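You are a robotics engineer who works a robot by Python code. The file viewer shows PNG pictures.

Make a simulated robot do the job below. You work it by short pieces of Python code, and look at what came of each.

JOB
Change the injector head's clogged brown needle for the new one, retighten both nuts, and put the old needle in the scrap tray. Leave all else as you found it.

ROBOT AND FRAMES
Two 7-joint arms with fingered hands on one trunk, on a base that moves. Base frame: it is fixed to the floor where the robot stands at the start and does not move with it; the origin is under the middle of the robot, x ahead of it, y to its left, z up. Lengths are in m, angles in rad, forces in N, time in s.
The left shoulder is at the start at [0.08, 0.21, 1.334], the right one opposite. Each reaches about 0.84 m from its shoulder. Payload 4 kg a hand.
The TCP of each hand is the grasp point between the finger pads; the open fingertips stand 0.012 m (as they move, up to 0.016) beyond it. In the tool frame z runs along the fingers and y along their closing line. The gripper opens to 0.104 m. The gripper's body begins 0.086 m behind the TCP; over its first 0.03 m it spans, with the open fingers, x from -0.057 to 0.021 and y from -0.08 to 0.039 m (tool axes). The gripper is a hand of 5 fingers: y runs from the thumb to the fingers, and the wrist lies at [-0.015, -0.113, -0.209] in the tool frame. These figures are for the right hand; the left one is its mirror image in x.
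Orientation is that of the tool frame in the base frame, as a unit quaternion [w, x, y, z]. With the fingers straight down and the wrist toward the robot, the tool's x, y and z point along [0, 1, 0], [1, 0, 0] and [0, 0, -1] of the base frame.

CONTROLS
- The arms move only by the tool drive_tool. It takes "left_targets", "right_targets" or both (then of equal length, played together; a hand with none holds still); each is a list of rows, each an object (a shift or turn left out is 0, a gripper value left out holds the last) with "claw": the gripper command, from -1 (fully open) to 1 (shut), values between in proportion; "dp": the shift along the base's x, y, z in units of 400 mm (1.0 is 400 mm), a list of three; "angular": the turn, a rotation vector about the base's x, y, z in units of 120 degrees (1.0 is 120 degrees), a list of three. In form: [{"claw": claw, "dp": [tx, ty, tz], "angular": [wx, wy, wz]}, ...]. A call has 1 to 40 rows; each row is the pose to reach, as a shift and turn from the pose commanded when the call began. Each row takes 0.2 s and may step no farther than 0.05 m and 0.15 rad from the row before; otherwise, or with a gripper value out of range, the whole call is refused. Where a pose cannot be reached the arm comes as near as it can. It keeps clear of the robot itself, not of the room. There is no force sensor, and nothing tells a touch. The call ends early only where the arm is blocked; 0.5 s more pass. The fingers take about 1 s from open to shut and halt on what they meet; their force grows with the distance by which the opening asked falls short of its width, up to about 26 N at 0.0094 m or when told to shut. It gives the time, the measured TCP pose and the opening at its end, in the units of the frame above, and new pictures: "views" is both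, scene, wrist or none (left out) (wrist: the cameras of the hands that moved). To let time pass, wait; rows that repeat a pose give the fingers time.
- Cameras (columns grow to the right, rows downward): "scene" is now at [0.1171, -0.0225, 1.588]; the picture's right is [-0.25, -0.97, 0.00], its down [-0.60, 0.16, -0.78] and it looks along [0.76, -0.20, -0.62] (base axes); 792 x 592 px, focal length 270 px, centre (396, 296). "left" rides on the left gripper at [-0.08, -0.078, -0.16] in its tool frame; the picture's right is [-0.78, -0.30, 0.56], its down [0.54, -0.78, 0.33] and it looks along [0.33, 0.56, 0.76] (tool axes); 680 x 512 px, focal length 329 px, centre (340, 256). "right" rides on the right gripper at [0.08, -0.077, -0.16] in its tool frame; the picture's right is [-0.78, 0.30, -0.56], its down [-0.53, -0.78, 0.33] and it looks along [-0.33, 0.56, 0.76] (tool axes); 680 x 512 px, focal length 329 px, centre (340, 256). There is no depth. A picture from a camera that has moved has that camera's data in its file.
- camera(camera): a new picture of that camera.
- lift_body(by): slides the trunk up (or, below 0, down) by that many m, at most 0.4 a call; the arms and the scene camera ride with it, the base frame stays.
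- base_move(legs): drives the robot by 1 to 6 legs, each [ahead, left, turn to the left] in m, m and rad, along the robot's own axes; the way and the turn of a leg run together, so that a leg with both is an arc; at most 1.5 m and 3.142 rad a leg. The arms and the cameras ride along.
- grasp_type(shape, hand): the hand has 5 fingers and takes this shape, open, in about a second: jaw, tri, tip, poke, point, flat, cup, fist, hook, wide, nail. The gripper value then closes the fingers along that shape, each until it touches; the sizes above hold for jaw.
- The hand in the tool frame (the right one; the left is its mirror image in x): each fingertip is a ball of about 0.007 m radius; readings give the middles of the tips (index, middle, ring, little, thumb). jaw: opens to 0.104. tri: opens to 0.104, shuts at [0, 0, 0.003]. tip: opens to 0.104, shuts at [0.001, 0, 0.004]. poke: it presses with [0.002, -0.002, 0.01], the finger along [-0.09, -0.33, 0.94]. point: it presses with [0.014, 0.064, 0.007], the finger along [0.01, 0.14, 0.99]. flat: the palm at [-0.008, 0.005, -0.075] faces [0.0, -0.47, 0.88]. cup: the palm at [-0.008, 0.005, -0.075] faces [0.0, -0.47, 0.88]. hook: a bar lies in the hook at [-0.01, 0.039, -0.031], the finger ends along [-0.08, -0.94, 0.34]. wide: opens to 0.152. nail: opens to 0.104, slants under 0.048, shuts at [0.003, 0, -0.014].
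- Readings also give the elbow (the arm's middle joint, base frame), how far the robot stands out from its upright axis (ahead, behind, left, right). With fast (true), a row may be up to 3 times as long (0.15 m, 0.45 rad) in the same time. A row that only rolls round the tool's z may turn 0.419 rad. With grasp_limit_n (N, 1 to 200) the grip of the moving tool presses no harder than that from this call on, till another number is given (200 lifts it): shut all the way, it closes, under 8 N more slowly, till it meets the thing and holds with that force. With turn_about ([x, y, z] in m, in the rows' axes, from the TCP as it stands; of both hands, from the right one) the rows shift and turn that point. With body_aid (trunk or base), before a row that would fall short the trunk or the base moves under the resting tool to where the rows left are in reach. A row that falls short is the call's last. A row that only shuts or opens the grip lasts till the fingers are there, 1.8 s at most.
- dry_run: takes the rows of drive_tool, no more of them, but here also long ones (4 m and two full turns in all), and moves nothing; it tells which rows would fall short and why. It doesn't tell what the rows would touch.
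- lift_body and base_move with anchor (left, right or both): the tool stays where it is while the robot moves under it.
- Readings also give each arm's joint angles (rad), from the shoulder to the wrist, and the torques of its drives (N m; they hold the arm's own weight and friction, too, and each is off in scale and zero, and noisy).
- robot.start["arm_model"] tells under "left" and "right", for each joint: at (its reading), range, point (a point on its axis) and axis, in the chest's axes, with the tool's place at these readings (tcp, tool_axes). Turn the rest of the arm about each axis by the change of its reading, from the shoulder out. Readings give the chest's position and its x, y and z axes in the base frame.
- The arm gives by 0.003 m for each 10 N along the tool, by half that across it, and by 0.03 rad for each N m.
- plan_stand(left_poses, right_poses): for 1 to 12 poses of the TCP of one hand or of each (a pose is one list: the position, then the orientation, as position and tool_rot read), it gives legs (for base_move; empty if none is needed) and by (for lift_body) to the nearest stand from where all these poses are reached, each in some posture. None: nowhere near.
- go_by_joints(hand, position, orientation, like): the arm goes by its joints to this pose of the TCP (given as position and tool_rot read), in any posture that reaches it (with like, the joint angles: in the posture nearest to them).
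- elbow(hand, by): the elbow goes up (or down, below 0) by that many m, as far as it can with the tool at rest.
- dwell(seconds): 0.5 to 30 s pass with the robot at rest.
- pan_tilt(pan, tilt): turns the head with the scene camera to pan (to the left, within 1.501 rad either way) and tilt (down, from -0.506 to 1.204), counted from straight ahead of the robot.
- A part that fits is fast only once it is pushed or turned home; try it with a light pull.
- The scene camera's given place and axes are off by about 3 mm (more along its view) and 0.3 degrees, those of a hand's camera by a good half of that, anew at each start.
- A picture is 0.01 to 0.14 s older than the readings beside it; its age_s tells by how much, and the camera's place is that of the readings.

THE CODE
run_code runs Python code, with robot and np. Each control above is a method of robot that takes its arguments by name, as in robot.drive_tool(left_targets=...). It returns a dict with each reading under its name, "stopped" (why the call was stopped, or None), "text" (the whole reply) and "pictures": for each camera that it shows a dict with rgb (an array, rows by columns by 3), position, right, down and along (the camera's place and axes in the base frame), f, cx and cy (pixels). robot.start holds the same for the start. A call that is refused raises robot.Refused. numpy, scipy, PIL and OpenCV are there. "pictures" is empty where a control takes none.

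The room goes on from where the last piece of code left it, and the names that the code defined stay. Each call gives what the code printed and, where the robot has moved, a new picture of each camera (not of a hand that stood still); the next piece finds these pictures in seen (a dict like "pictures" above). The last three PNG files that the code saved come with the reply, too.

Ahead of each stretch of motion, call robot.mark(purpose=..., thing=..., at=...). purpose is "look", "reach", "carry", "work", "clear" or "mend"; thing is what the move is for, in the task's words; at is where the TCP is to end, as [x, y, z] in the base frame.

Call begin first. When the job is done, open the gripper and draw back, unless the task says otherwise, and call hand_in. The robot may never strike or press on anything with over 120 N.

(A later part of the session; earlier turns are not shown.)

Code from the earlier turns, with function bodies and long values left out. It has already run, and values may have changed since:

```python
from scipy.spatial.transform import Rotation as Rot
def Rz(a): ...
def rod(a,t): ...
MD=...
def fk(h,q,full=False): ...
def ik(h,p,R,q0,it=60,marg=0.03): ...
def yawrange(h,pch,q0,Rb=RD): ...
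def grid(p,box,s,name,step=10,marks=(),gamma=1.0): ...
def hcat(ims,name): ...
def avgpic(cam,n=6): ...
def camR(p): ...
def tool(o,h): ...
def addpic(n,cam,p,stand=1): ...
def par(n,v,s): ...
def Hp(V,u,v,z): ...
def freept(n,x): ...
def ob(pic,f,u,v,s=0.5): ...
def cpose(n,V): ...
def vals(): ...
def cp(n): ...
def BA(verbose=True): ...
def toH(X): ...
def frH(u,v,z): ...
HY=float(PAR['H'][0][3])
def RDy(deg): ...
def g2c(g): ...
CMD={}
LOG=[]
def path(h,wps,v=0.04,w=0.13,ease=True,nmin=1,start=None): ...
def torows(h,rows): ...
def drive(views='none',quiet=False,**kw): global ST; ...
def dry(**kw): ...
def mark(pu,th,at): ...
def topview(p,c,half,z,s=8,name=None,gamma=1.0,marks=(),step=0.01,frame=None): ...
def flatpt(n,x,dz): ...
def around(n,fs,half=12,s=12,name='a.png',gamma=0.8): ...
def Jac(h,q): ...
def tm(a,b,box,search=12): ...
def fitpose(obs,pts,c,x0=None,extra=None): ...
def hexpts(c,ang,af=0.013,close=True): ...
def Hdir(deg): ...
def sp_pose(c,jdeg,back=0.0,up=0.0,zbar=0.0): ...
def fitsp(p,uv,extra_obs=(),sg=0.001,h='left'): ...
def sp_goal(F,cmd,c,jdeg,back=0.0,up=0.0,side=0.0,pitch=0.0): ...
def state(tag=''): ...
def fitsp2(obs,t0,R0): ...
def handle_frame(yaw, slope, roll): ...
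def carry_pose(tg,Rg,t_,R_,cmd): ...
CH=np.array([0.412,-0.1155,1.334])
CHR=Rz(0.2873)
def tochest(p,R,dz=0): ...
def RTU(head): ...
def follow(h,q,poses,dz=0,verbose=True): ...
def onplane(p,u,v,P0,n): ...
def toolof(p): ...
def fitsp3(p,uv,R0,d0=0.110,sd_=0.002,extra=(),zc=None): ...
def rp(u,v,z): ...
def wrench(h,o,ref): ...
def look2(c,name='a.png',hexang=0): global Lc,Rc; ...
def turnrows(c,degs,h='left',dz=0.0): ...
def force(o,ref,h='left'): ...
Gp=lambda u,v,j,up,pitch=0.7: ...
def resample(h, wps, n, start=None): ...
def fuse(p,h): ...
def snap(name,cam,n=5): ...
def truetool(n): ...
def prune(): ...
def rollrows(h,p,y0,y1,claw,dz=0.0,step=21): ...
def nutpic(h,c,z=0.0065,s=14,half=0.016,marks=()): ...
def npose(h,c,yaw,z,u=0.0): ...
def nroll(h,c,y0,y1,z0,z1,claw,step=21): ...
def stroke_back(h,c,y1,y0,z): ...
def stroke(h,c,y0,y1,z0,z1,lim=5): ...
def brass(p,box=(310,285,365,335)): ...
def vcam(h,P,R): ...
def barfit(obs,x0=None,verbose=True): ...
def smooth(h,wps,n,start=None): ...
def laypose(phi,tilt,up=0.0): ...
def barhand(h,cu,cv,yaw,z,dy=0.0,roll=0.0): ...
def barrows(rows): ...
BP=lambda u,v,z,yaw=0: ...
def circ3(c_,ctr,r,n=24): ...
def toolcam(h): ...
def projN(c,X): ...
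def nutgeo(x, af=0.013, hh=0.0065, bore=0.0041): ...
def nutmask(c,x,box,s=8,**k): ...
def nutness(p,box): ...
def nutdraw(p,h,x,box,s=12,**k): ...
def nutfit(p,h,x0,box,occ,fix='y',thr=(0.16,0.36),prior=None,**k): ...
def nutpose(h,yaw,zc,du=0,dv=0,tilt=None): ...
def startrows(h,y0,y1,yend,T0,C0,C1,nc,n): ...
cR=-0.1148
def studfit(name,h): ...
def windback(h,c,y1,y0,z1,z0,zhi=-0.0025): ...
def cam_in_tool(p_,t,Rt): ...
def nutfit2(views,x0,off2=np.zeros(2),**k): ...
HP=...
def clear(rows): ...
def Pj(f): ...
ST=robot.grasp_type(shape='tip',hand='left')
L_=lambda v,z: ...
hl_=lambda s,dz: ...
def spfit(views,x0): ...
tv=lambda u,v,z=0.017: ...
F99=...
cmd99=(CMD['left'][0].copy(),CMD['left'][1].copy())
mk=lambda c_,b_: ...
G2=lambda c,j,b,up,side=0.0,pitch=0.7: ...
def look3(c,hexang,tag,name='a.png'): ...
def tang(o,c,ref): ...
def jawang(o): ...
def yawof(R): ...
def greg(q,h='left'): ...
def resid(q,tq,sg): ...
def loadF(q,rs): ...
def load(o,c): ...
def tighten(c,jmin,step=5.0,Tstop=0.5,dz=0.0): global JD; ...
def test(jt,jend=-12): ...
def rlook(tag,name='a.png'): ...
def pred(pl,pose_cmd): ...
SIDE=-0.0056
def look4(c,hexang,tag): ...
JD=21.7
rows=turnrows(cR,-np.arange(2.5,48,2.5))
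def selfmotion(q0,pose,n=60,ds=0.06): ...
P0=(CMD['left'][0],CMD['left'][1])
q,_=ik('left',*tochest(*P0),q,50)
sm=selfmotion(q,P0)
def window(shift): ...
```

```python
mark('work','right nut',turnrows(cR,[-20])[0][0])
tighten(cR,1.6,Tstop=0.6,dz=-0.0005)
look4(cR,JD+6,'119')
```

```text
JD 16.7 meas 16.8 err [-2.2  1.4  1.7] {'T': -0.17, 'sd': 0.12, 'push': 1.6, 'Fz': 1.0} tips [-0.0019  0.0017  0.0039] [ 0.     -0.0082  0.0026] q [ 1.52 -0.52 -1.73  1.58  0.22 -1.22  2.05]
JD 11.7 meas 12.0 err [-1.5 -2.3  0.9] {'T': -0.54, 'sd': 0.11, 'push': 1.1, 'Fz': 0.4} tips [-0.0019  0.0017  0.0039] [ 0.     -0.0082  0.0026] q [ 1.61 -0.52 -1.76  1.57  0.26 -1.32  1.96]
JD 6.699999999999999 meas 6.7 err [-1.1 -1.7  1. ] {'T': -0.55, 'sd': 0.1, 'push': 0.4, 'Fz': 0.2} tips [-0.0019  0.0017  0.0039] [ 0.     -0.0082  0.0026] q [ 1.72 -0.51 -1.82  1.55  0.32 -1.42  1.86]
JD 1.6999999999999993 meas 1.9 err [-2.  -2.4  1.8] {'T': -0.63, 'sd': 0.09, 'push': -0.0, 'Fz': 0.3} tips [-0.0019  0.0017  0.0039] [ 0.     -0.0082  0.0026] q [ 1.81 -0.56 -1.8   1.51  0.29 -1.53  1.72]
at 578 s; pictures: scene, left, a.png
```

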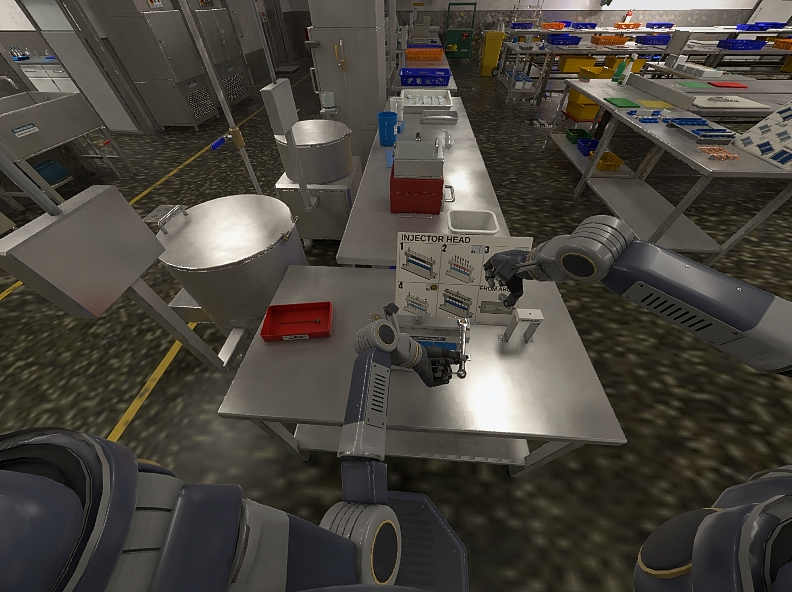

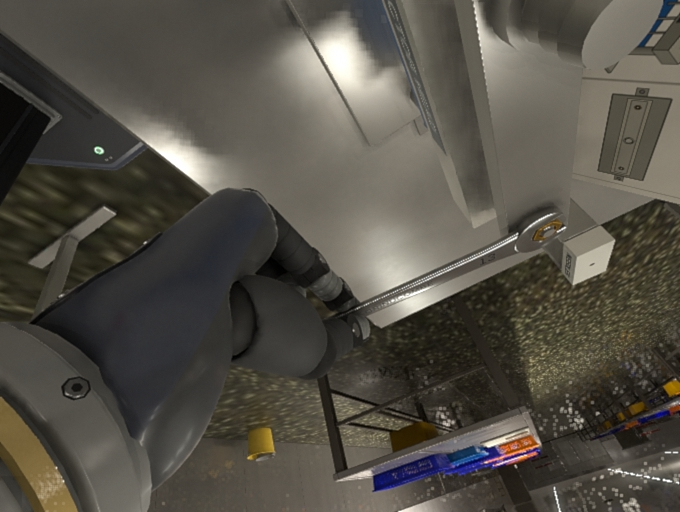

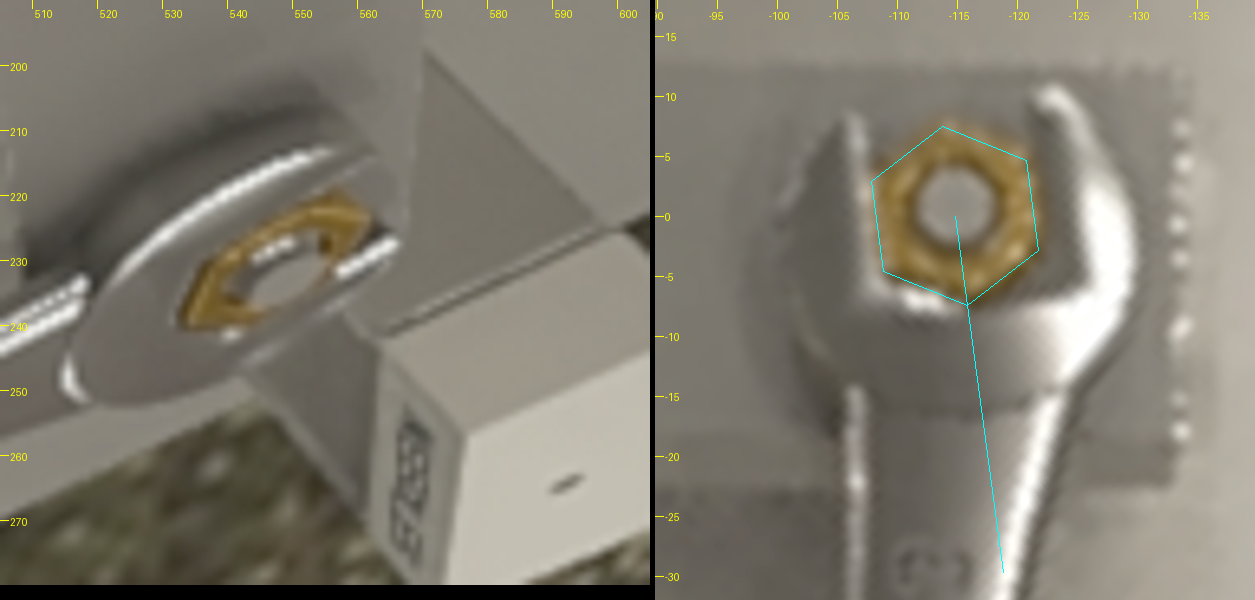

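```python
for s in (0.16,0.20,0.23):
    d=Rz(ST['robot x, y, heading'][2])@np.array([0,s,0])
    P_,R_,_=CMD['left'];Pr,Rr,cr=CMD['right']
    rl=[(P_+d*f,R_,1.0) for f in np.linspace(0,1,9)[1:]]
    rl+=[(r[0]+d,r[1],1.0) for r in turnrows(cR,-np.arange(4,26,4))]
    rl+=[(r[0]+d,r[1],1.0) for r in turnrows(cR,np.arange(-18,51,6))]
    rl+=[(r[0]+d,r[1],1.0) for r in turnrows(cR,np.arange(42,-25,-6))]
    rr=[(Pr+d*f,Rr,cr) for f in np.linspace(0,1,9)[1:]];rr+=[rr[-1]]*(len(rl)-len(rr))
    print(s,len(rl));dry(left=rl,right=rr)
```

```text
0.16 38
left hand would fall short: row 4, 5, 6, 7, 8, 9, 10, 11, 12, 13, 14, 15, 16, 17, 18, 19, 33, 34, 35, 36, 37, 38 (row 4: joint 1 at its end (1 is at the shoulder); short by 0.022 m and 0.0 rad; another posture of the arm reaches the last pose; with body_aid the robot looks for a place from which the rows are in reach)
left fingertips at the last pose, as now bent (base frame): [[0.825, 0.082, 0.982], [0.814, 0.145, 0.992], [0.797, 0.151, 0.994], [0.785, 0.156, 0.997], [0.824, 0.083, 0.993]]
right fingertips at the last pose, as now bent (base frame): [[0.932, 0.023, 1.145], [0.919, -0.001, 1.178], [0.926, -0.015, 1.186], [0.932, -0.025, 1.193], [0.9, -0.002, 1.146]]
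0.2 38
left hand would fall short: row 3, 4, 5, 6, 7, 8, 9, 10, 11, 12, 13, 14, 15, 16, 17, 18, 19, 20, 33, 34, 35, 36, 37, 38 (row 3: joint 1 at its end (1 is at the shoulder); short by 0.017 m and 0.0 rad; another posture of the arm reaches the last pose; with body_aid the robot looks for a place from which the rows are in reach)
left fingertips at the last pose, as now bent (base frame): [[0.813, 0.121, 0.982], [0.803, 0.183, 0.992], [0.786, 0.19, 0.994], [0.774, 0.194, 0.997], [0.812, 0.121, 0.993]]
right fingertips at the last pose, as now bent (base frame): [[0.92, 0.061, 1.145], [0.908, 0.038, 1.178], [0.915, 0.023, 1.186], [0.921, 0.014, 1.193], [0.888, 0.037, 1.146]]
0.23 38
left hand would fall short: row 3, 4, 5, 6, 7, 8, 9, 10, 11, 12, 13, 14, 15, 16, 17, 18, 19, 20 (row 3: joint 1 at its end (1 is at the shoulder); short by 0.029 m and 0.0 rad; another posture of the arm reaches the last pose; with body_aid the robot looks for a place from which the rows are in reach)
left fingertips at the last pose, as now bent (base frame): [[0.805, 0.15, 0.982], [0.794, 0.212, 0.992], [0.777, 0.219, 0.994], [0.765, 0.223, 0.997], [0.804, 0.15, 0.993]]
right fingertips at the last pose, as now bent (base frame): [[0.912, 0.09, 1.145], [0.899, 0.066, 1.178], [0.906, 0.052, 1.186], [0.912, 0.042, 1.193], [0.88, 0.066, 1.146]]
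at 578 s; pictures: scene
```

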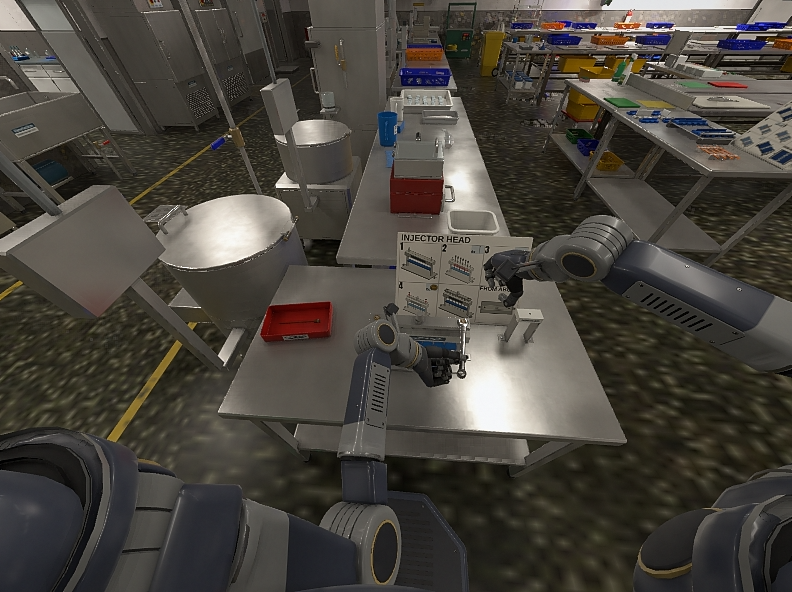

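```python
HD=ST['robot x, y, heading'][2]
def test2(s,jm=36,jb=66,fw=0.0):
    d=Rz(HD)@np.array([-fw,s,0])
    g=lambda j,b,up,k=0:(G2(cR,j,b,up,side=SIDE)[0]+k*d,G2(cR,j,b,up,side=SIDE)[1],1.0)
    rl=[g(4,0.022,0)]+[g(j,0.024,0.002) for j in np.linspace(4,jm,5)[1:]]+[g(jm,0.024,0.002,k) for k in np.linspace(0,1,9)[1:]]
    rl+=[g(j,0.022,0.001,1) for j in np.linspace(jm,jb,5)[1:]]+[g(jb,0,0,1)]+[g(j,0,0,1) for j in np.linspace(jb,-22,15)[1:]]
    rl+=[g(j,0.02,0,1) for j in np.linspace(-22,44,9)[1:]]
    print(s,jm,len(rl));o=robot.dry_run(left_targets=torows('left',rl));print('   ',o['text'].split('\n')[0][:260])
    return rl
for s,jm in [(0.12,36),(0.16,36),(0.2,36),(0.23,36),(0.2,50),(0.23,50),(0.27,45)]: rl=test2(s,jm)
```

```text
0.12 36 40
    left hand would fall short: row 28, 29, 30, 31, 32, 33, 34, 35 (row 28: joint 1 at its end (1 is at the shoulder); short by 0.009 m and 0.07 rad; another posture of the arm reaches the last pose; with body_aid the robot looks for a place from which the rows ar
0.16 36 40
    left hand would fall short: row 28, 29, 30, 31, 32, 33, 34, 35 (row 28: joint 1 at its end (1 is at the shoulder); short by 0.015 m and 0.14 rad; another posture of the arm reaches the last pose; with body_aid the robot looks for a place from which the rows ar
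0.2 36 40
    every row is in reach
0.23 36 40
    every row is in reach
0.2 50 40
    every row is in reach
0.23 50 40
    every row is in reach
0.27 45 40
    every row is in reach
at 578 s; pictures: scene
```

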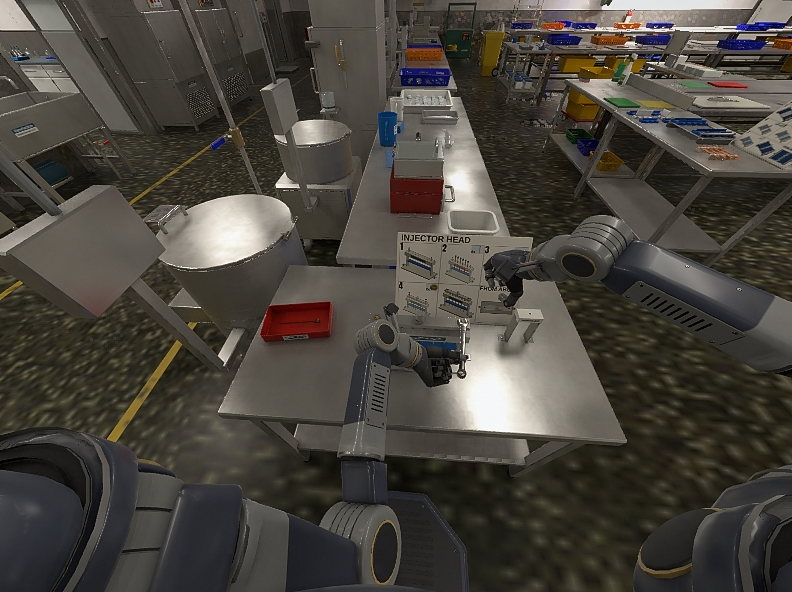

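```python
p0,R0,cl=turnrows(cR,[3.5])[0];hd=Hdir(9)
rl=[(p0,R0,1.0),(p0-0.004*hd,R0,1.0),(p0-0.011*hd,R0,1.0),(p0-0.020*hd,R0,1.0)]
rl+=smooth('left',[(*G2(cR,12,0.029,0.004,side=SIDE),1.0),(*G2(cR,30,0.032,0.009,side=SIDE),1.0),(*G2(cR,48,0.032,0.010,side=SIDE),1.0)],9,start=rl[-1])
dry(left=rl)
mark('work','right nut',rl[-1][0])
o=drive(left=rl);JD=48
look4(cR,10,'120')
print(o['robot x, y, heading'],o['stands out'])
```

```text
every row is in reach
left fingertips at the last pose, as now bent (base frame): [[0.907, -0.216, 0.993], [0.844, -0.205, 1.002], [0.832, -0.218, 1.005], [0.824, -0.228, 1.008], [0.906, -0.216, 1.004]]
left t 580.8 H [-0.1108 -0.2083  0.0129] err mm [-2.8  1.3 -0.1] rot mrad [3. 3. 6.] gap 0.0 q [ 1.3  -0.98 -1.5   1.35 -0.7  -0.59  2.76]
[0.4095, -0.1156, 0.289] [0.582, 0.27, 0.293, 0.538]
at 581 s; pictures: scene, left, a.png
```

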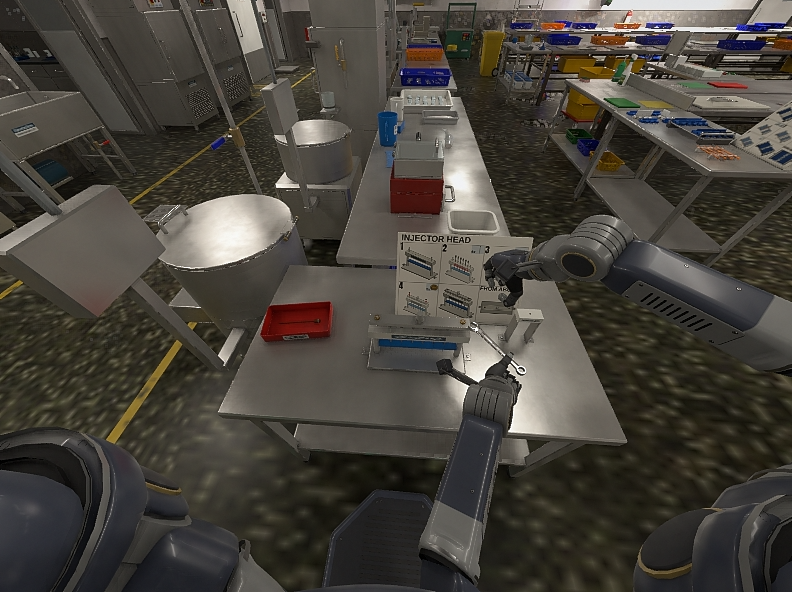

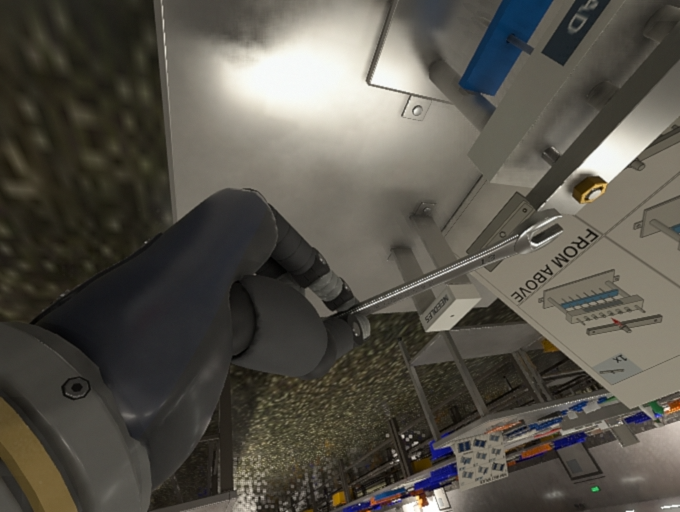

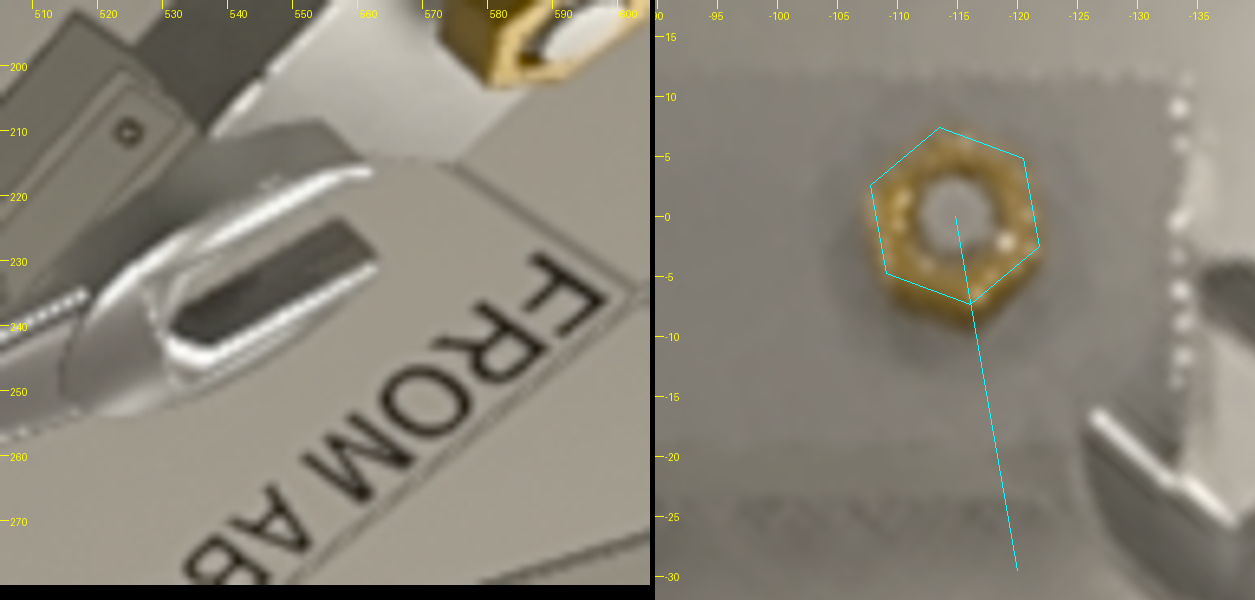

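```python
mark('reach','right nut',CMD['left'][0])
o=robot.base_move(legs=[[0,-0.23,0]],anchor='both');ST=o
print(o['stopped'],o['robot x, y, heading'],o['chest position'],o['chest axes'])
for h in ('left','right'):
    t,R=tool(o,h);print(h,(Rz(-HY)@(t-CMD[h][0])*1e3).round(1),(Rot.from_matrix(R@CMD[h][1].T).as_rotvec()*1e3).round(0),np.round(o[h+'_joint angles'],2),o[h+'_finger_gap'])
print(o['text'][:500])
print(CH,CHR)
```

```text
None [0.4186, -0.1488, 0.291] [0.4217, -0.1511, 1.3338] [[0.959, 0.2834, -0.002], [-0.2834, 0.959, 0.0019], [0.0025, -0.0013, 1.0]]
left [-1.7  0.5  0.9] [3. 4. 3.] [ 1.25 -0.91 -1.5   1.48 -0.56 -0.66  2.69] 0.0
right [-0.3  0.8  1.2] [ 4. -4.  0.] [ 0.88  1.56 -1.53  1.81  1.18 -1.08  0.66] 0.0237
time: 582.6
left_position: [0.902, -0.2167, 0.9955]
left_tool_rot: [0.387, -0.432, 0.598, -0.553]
left_finger_gap: 0.0
left_shape: tip
left_fingertips: [[-0.0019, 0.0017, 0.0039], [0.0075, -0.0021, -0.059], [0.0246, -0.0045, -0.0661], [0.0373, -0.0056, -0.0711], [0.0, -0.0082, 0.0026]]
left_joint angles: [1.253, -0.908, -1.496, 1.477, -0.562, -0.665, 2.686]
left_joint torques: [-0.45, -10.35, -5.02, 4.4, 0.29, 0.84, -0.08]
left_elbow: [0.4085, -0.1615, 1.1498]
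right_position: [0.9637, -0.1452, 1
[ 0.412  -0.1155  1.334 ] [[ 0.959  -0.2834  0.    ]
 [ 0.2834  0.959   0.    ]
 [ 0.      0.      1.    ]]
at 583 s; pictures: scene
```

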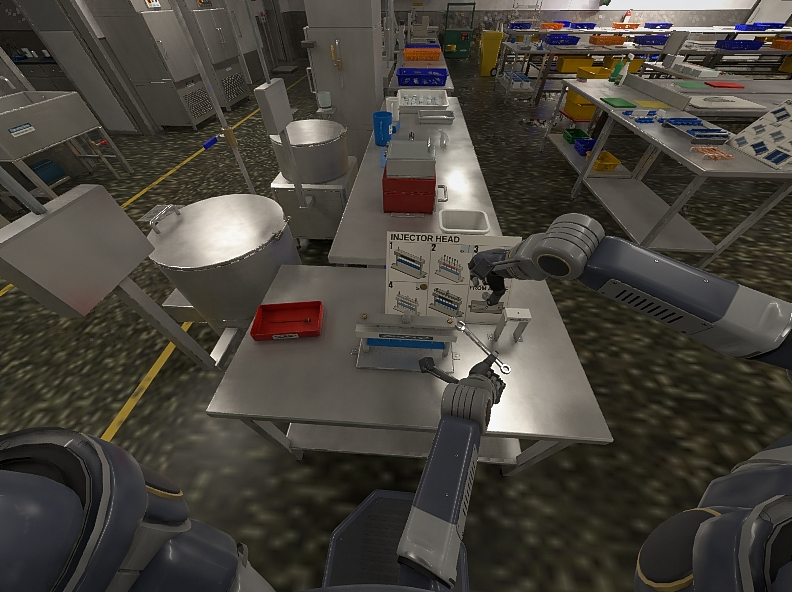

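```python
print(o['text'][500:]);print([k for k in o])
```

```text
.1324]
right_tool_rot: [0.001, 0.445, 0.896, 0.003]
right_finger_gap: 0.0237
right_shape: nail
right_fingertips: [[0.0013, 0.0201, -0.0128], [-0.0093, -0.0043, -0.0472], [-0.0247, -0.0075, -0.055], [-0.0357, -0.0087, -0.0623], [0.0016, -0.0203, -0.0149]]
right_joint angles: [0.881, 1.555, -1.531, 1.81, 1.183, -1.075, 0.656]
right_joint torques: [-0.33, 8.44, 4.9, -0.46, -0.33, 0.86, 0.01]
right_elbow: [0.7922, -0.5095, 1.3259]
trunk travel left (down, up): [-0.709, 0.131]
robot x, y, heading: [0.4186, -0.1488, 0.291]
stands out: [0.582, 0.27, 0.295, 0.522]
chest position: [0.4217, -0.1511, 1.3338]
chest axes: [[0.959, 0.2834, -0.002], [-0.2834, 0.959, 0.0019], [0.0025, -0.0013, 1.0]]
head pan, tilt: [0.079, 0.85]
cut short: leg 1
['stopped', 'text', 'time', 'left_position', 'left_tool_rot', 'left_finger_gap', 'left_shape', 'left_fingertips', 'left_joint angles', 'left_joint torques', 'left_elbow', 'right_position', 'right_tool_rot', 'right_finger_gap', 'right_shape', 'right_fingertips', 'right_joint angles', 'right_joint torques', 'right_elbow', 'trunk travel left (down, up)', 'robot x, y, heading', 'stands out', 'chest position', 'chest axes', 'head pan, tilt', 'cut short', 'pictures']
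at 583 s; pictures: none, as the robot has not moved
```

```python
HD=ST['robot x, y, heading'][2]
for s in (0.05,0.1,0.2):
    d=Rz(HD)@np.array([0,s,0])
    for h in ('left','right'):
        P_,R_,c_=CMD[h]
        o_=robot.dry_run(**{h+'_targets':torows(h,[(P_+d*f,R_,c_) for f in np.linspace(0,1,21)[1:]])});print(s,h,o_['text'].split('\n')[0][:250])
CH0,CHR0=CH.copy(),CHR.copy()
CH=np.array(ST['chest position']);CHR=Rz(0.2873)
d=Rz(HD)@np.array([0,0.2,0])
for h in ('left','right'):
    P_,R_,c_=CMD[h];follow(h,np.array(ST[h+'_joint angles']),[(P_+d*f,R_) for f in np.linspace(0,1,6)])
print(MD['right']['rng'])
```

```text
0.05 left every row is in reach
0.05 right every row is in reach
0.1 left every row is in reach
0.1 right every row is in reach
0.2 left every row is in reach
0.2 right every row is in reach
[-0.108 -0.21   0.013] [ 1.26 -0.9  -1.5   1.47 -0.55 -0.67  2.68] 0.0001 elbow [-0.01 -0.01 -0.19]
[-0.108 -0.17   0.013] [ 1.21 -0.81 -1.46  1.59 -0.4  -0.75  2.61] 0.0001 elbow [-0.02  0.01 -0.2 ]
[-0.107 -0.13   0.013] [ 1.15 -0.73 -1.4   1.71 -0.27 -0.82  2.55] 0.0 elbow [-0.02  0.03 -0.22]
[-0.107 -0.09   0.013] [ 1.1  -0.64 -1.32  1.8  -0.14 -0.89  2.5 ] 0.0 elbow [-0.02  0.06 -0.24]
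[-0.107 -0.05   0.013] [ 1.03 -0.56 -1.21  1.88 -0.01 -0.96  2.45] 0.0 elbow [-0.02  0.08 -0.25]
[-0.106 -0.01   0.013] [ 0.98 -0.5  -1.07  1.94  0.12 -1.03  2.38] 0.0 elbow [-0.02  0.09 -0.26]
[-0.029 -0.16   0.15 ] [ 0.88  1.55 -1.53  1.79  1.19 -1.07  0.64] 0.0001 elbow [ 0.25 -0.45 -0.01]
[-0.029 -0.12   0.15 ] [ 0.75  1.56 -1.54  1.78  1.14 -1.1   0.76] 0.0 elbow [ 0.28 -0.43 -0.  ]
[-0.029 -0.08   0.15 ] [ 0.63  1.57 -1.55  1.75  1.1  -1.14  0.86] 0.0 elbow [ 0.31 -0.4  -0.  ]
[-0.029 -0.04   0.15 ] [ 0.5   1.57 -1.55  1.7   1.07 -1.17  0.94] 0.0 elbow [ 0.33 -0.37  0.  ]
[-0.028  0.     0.15 ] [ 0.37  1.58 -1.56  1.63  1.05 -1.2   1.01] 0.0 elbow [ 0.35 -0.34  0.  ]
[-0.028  0.04   0.15 ] [ 0.23  1.58 -1.56  1.55  1.03 -1.22  1.05] 0.0 elbow [ 0.36 -0.3   0.  ]
[[-1.8675  1.8675]
 [-1.1519  2.1642]
 [-2.5656  2.5656]
 [ 0.0349  2.5656]
 [-2.8623  2.8623]
 [-2.0071  2.0071]
 [-3.002   3.002 ]]
at 583 s; pictures: scene
```

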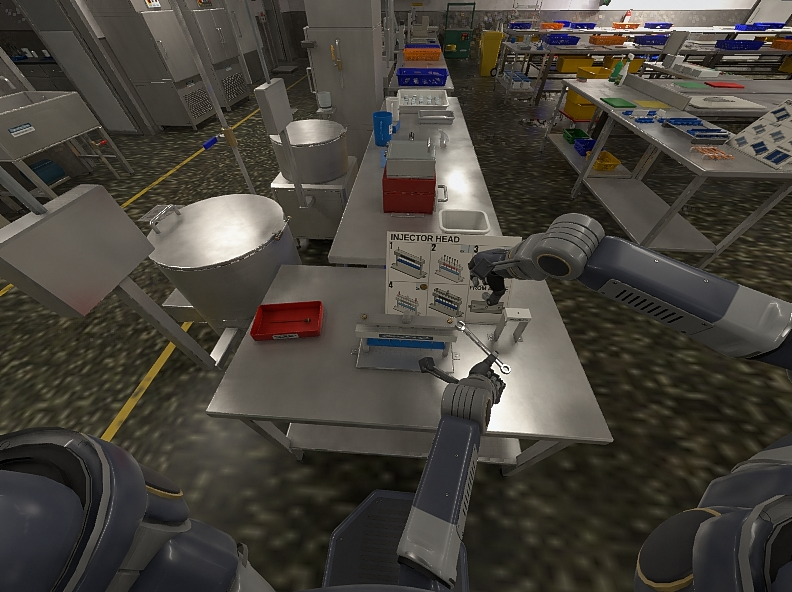

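```python
o=robot.base_move(legs=[[0,-0.195,0]],anchor='both');ST=o
print(o['stopped'],o.get('cut short'),o['time'],o['robot x, y, heading'],o['chest position'],o['chest axes'])
for h in ('left','right'):
    t,R=tool(o,h);print(h,(Rz(-HY)@(t-CMD[h][0])*1e3).round(1),(Rot.from_matrix(R@CMD[h][1].T).as_rotvec()*1e3).round(0),np.round(o[h+'_joint angles'],2),o[h+'_finger_gap'])
```

```text
None leg 1 584.2 [0.4168, -0.1586, 0.287] [0.4242, -0.1616, 1.3337] [[0.959, 0.2834, -0.002], [-0.2834, 0.959, 0.002], [0.0025, -0.0014, 1.0]]
left [-2.   1.   1.3] [3. 2. 5.] [ 1.24 -0.89 -1.48  1.52 -0.52 -0.69  2.66] 0.0
right [-0.8  1.9  0.1] [ 4. -4.  0.] [ 0.84  1.56 -1.53  1.81  1.16 -1.09  0.69] 0.0237
at 584 s; pictures: scene
```

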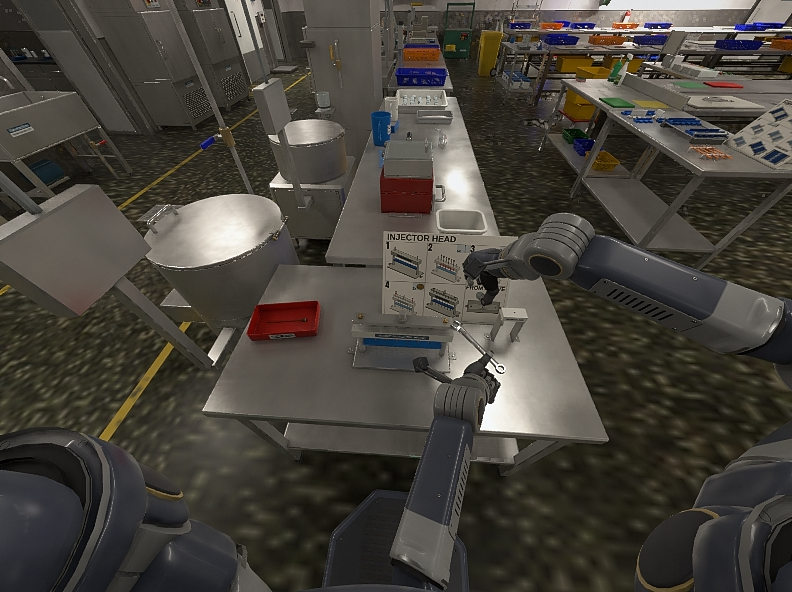

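```python
def ride(o_old,o_new):
    for h in ('left','right'):
        t0,R0=tool(o_old,h);t1,R1=tool(o_new,h)
        A0=np.array(o_old['chest axes']).T;A1=np.array(o_new['chest axes']).T
        dy=np.arctan2(A1[1,0],A1[0,0])-np.arctan2(A0[1,0],A0[0,0]);D=Rz(dy)
        pn=np.array(o_new['chest position'])+D@(CMD[h][0]-np.array(o_old['chest position']));pn[2]=CMD[h][0][2]+round(o_new['chest position'][2]-o_old['chest position'][2],3)
        CMD[h][0]=pn;CMD[h][1]=D@CMD[h][1]
        print(h,'dyaw',round(dy,4),'err',(Rz(-HY)@(t1-pn)*1e3).round(1),(Rot.from_matrix(R1@CMD[h][1].T).as_rotvec()*1e3).round(0),toH(t1).round(4))
o0=ST
mark('reach','right nut',CMD['left'][0]+Rz(HD)@np.array([0,-0.18,0]))
o=robot.base_move(legs=[[0,-0.18,0]]);ST=o
print(o['stopped'],o.get('cut short'),o['time'],o['robot x, y, heading'],o['chest position'],o['chest axes'])
ride(o0,o)
CH=np.array(ST['chest position'])
```

```text
None None 587.3 [0.4713, -0.3324, 0.287] [0.4758, -0.3331, 1.3329] [[0.9589, 0.2836, -0.002], [-0.2836, 0.9589, 0.0021], [0.0025, -0.0015, 1.0]]
left dyaw 0.0002 err [-2.   1.3  1.4] [2. 5. 8.] [-0.111  -0.3872  0.0134]
right dyaw 0.0002 err [-2.3  2.8  1. ] [ 4. -4.  0.] [-0.0327 -0.3359  0.1496]
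at 587 s; pictures: scene, right, left
```

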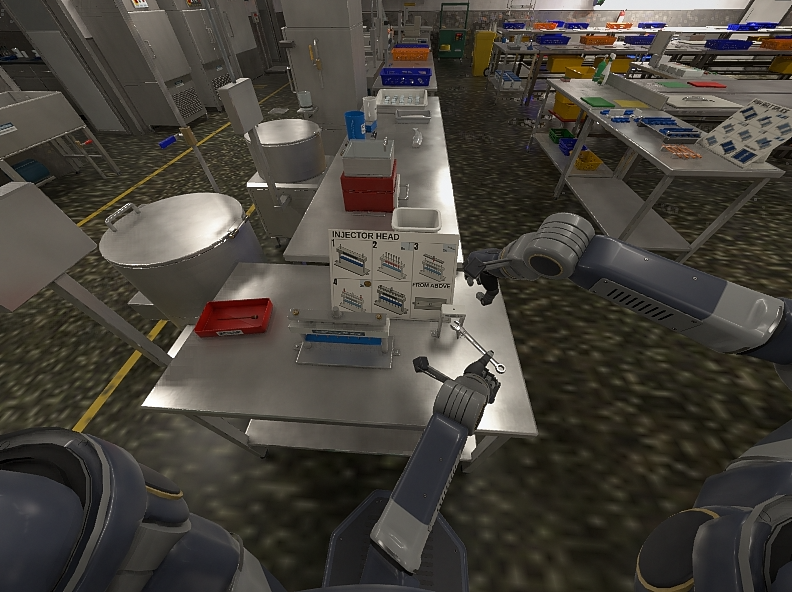

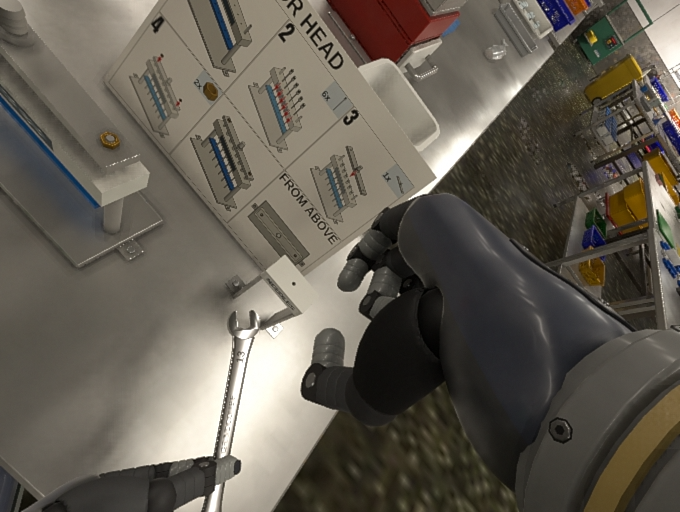

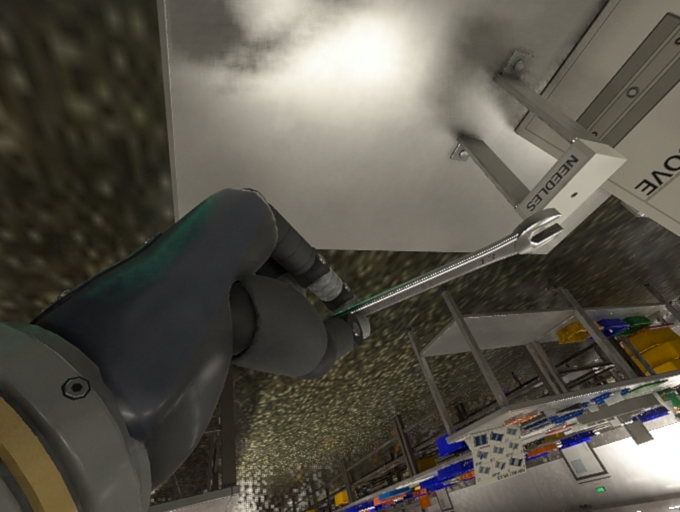

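```python
snap('R121','right',6)
topview(cp('R121'),(0.0,cR),(0.025,0.025),0.0065,12,'a.png',0.7,step=0.005,marks=[hexpts((0.0,cR),10)])
JD=66.0
rl=smooth('left',[(*G2(cR,62,0.06,0.008,side=SIDE),1.0),(*G2(cR,JD,0.036,0.004,side=SIDE),1.0),(*G2(cR,JD,0.022,0.001,side=SIDE),1.0)],11)
for r in rl: print(toH(r[0]).round(3),toH(r[0]+r[1]@cmd99[1].T@(F99[0]-cmd99[0])).round(3))
dry(left=rl+[(*G2(cR,j,0.001,0,side=SIDE),1.0) for j in np.linspace(66,-22,20)])
```

```text
[-0.11  -0.383  0.012] [-0.02  -0.315  0.009]
[-0.111 -0.37   0.012] [-0.023 -0.3    0.009]
[-0.112 -0.35   0.012] [-0.026 -0.277  0.009]
[-0.111 -0.328  0.012] [-0.028 -0.252  0.009]
[-0.108 -0.307  0.012] [-0.028 -0.228  0.009]
[-0.104 -0.288  0.011] [-0.026 -0.206  0.009]
[-0.099 -0.27   0.011] [-0.025 -0.185  0.008]
[-0.091 -0.253  0.01 ] [-0.021 -0.165  0.008]
[-0.076 -0.243  0.007] [-0.01  -0.151  0.004]
[-0.071 -0.233  0.005] [-0.005 -0.141  0.002]
[-0.069 -0.229  0.004] [-0.004 -0.137  0.001]
left hand would fall short: row 3, 4, 5, 6, 7, 8, 9, 10, 11 (row 3: the arm would meet the robot's body; short by 0.01 m and 0.017 rad; another posture of the arm reaches the last pose; with body_aid the robot looks for a place from which the rows are in reach)
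left fingertips at the last pose, as now bent (base frame): [[0.869, -0.072, 0.984], [0.858, -0.01, 0.994], [0.841, -0.003, 0.996], [0.829, 0.002, 0.999], [0.868, -0.072, 0.995]]
at 587 s; pictures: scene, a.png
```

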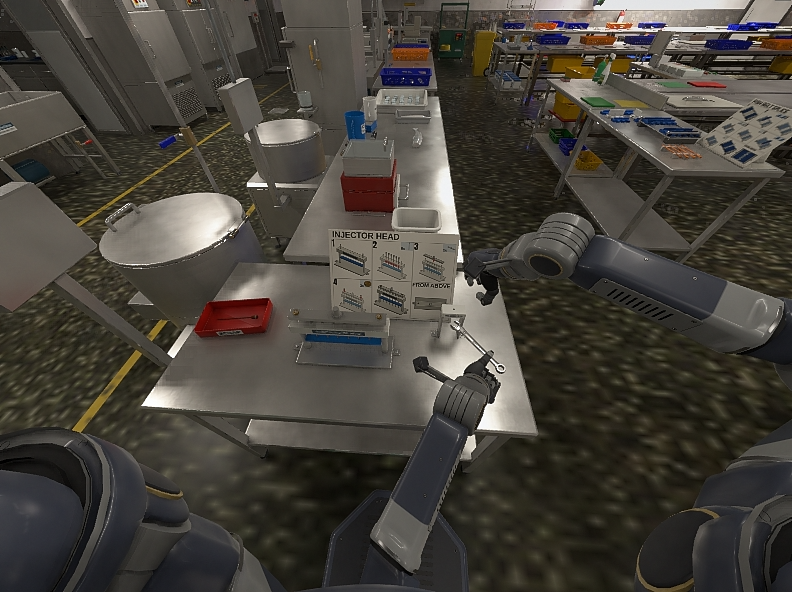

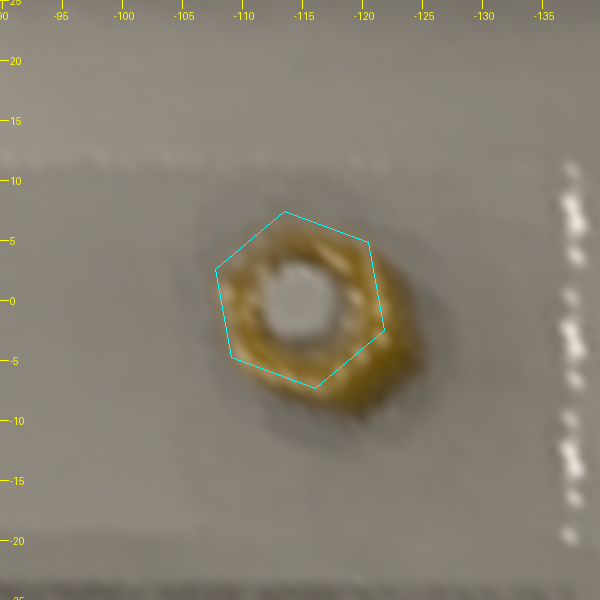

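```python
def SG(u,v,j,up): 
    return (*sp_goal(F99,cmd99,(u,v),j,0,up,side=SIDE,pitch=0.7),1.0)
cands={
'a':[SG(-0.005,-0.24,50,0.009),SG(-0.012,-0.165,58,0.006),(*G2(cR,JD,0.022,0.001,side=SIDE),1.0)],
'b':[SG(0.005,-0.26,50,0.009),SG(0.0,-0.18,58,0.006),(*G2(cR,JD,0.022,0.001,side=SIDE),1.0)],
'c':[SG(-0.018,-0.24,48,0.009),SG(-0.02,-0.16,50,0.006),(*G2(cR,JD,0.022,0.001,side=SIDE),1.0)],
'd':[SG(-0.015,-0.24,42,0.009),SG(-0.02,-0.16,45,0.006),(*G2(cR,JD,0.022,0.001,side=SIDE),1.0)]}
for k,w in cands.items():
    rl=smooth('left',w,11)
    rows=rl+[(*G2(cR,j,0.001,0,side=SIDE),1.0) for j in np.linspace(66,-22,20)]
    o_=robot.dry_run(left_targets=torows('left',rows));print(k,o_['text'].split('\n')[0][:250])
```

```text
a every row is in reach
b every row is in reach
c every row is in reach
d every row is in reach
at 587 s; pictures: scene
```

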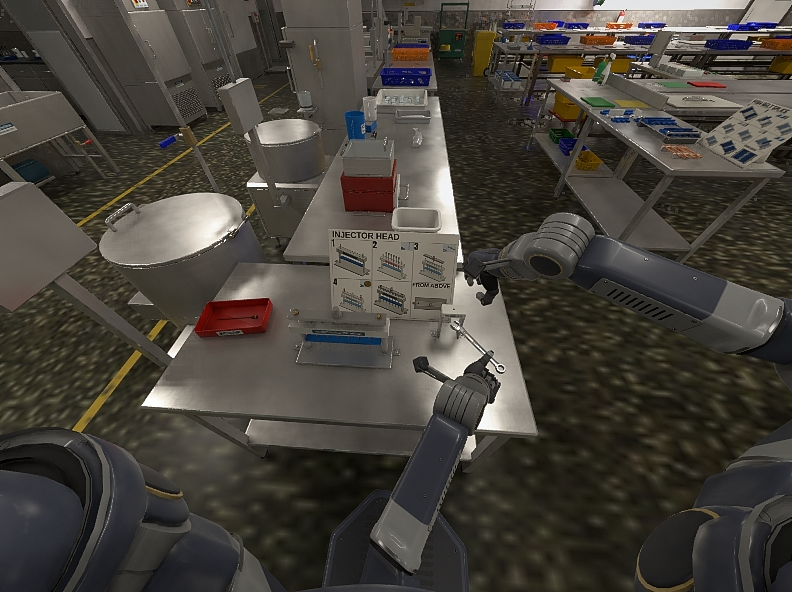

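```python
w=[SG(-0.005,-0.24,50,0.009),SG(-0.012,-0.168,58,0.007),(*G2(cR,JD,0.023,0.0015,side=SIDE),1.0)]
rl=smooth('left',w,12)
mark('reach','right nut',rl[-1][0])
o=drive(left=rl)
def look5(c,hexang,tag):
    pl=snap('L'+tag,'left',5);pr=snap('R'+tag,'right',5);a=np.radians(hexang)
    hcat([grid(cp('L'+tag),(505,190,605,280),6.5,None,10,gamma=0.7),topview(cp('R'+tag),(-0.009*np.cos(a),c-0.009*np.sin(a)),(0.025,0.025),0.006,12,None,0.7,step=0.005,marks=[hexpts((0.0,c),hexang),[(-0.03*np.cos(a),c-0.03*np.sin(a)),(0,c)]])],'a.png')
look5(cR,70,'122')
```

```text
left t 590.1 H [-0.07   -0.2294  0.0049] err mm [-0.2  0.6  0.4] rot mrad [2. 5. 8.] gap 0.0 q [ 1.25 -0.85 -1.26  1.74 -0.41 -0.68  2.62]
at 593 s; pictures: scene, left, a.png
```

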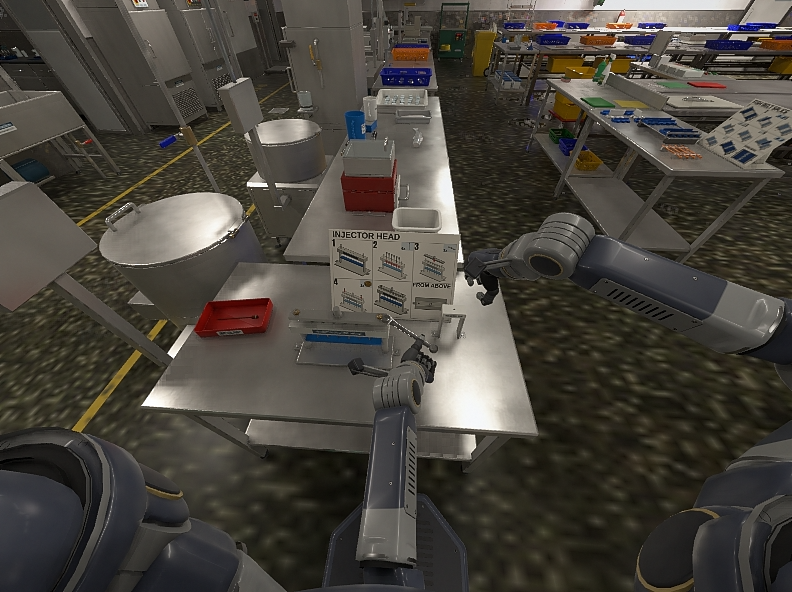

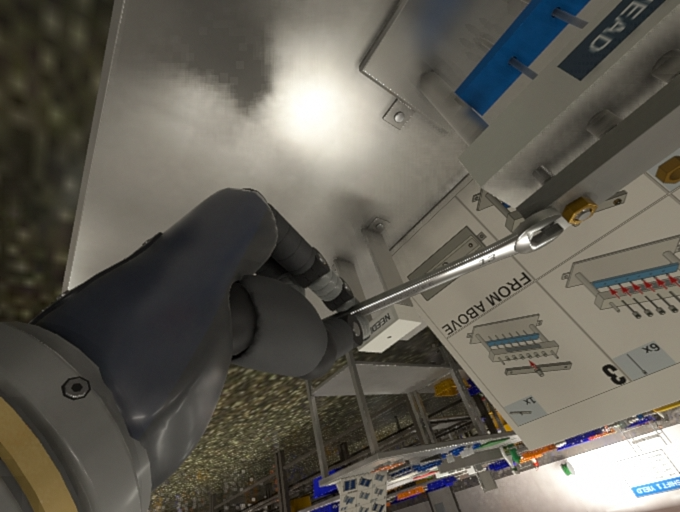

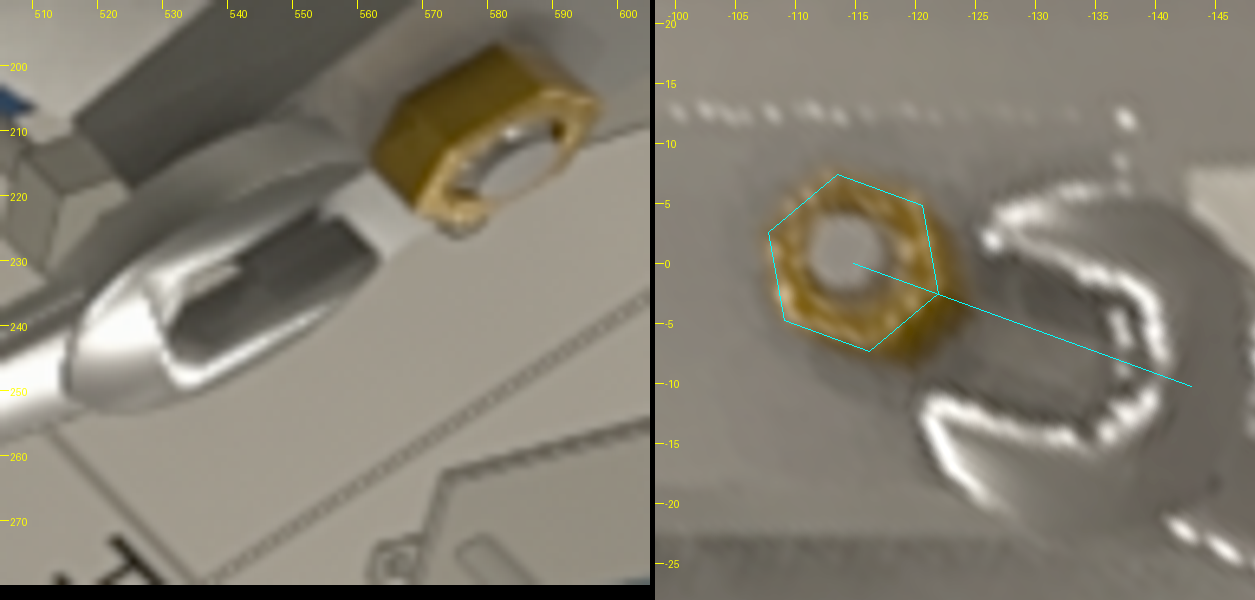

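```python
SIDE2=SIDE-0.0018
rows=smooth('left',[(*G2(cR,JD,0.0185,0.0001,side=SIDE2),1.0),(*G2(cR,JD,0.003,0.0001,side=SIDE2),1.0)],5)
for r in rows: print(toH(r[0]).round(4))
mark('work','right nut',rows[-1][0])
o=drive(left=rows);print(load(o,cR))
look5(cR,70,'123')
```

```text
[-0.0681 -0.2287  0.0036]
[-0.0651 -0.2246  0.003 ]
[-0.0628 -0.2199  0.003 ]
[-0.0607 -0.2148  0.003 ]
[-0.06   -0.2125  0.003 ]
left t 593.7 H [-0.0642 -0.2176  0.0041] err mm [-4.2 -5.1  1. ] rot mrad [ 0.  7. -2.] gap 0.0 q [ 1.27 -0.81 -1.27  1.75 -0.35 -0.73  2.59]
{'T': -0.42, 'sd': 0.2, 'push': 6.4, 'Fz': 1.4}
at 594 s; pictures: scene, left, a.png
```

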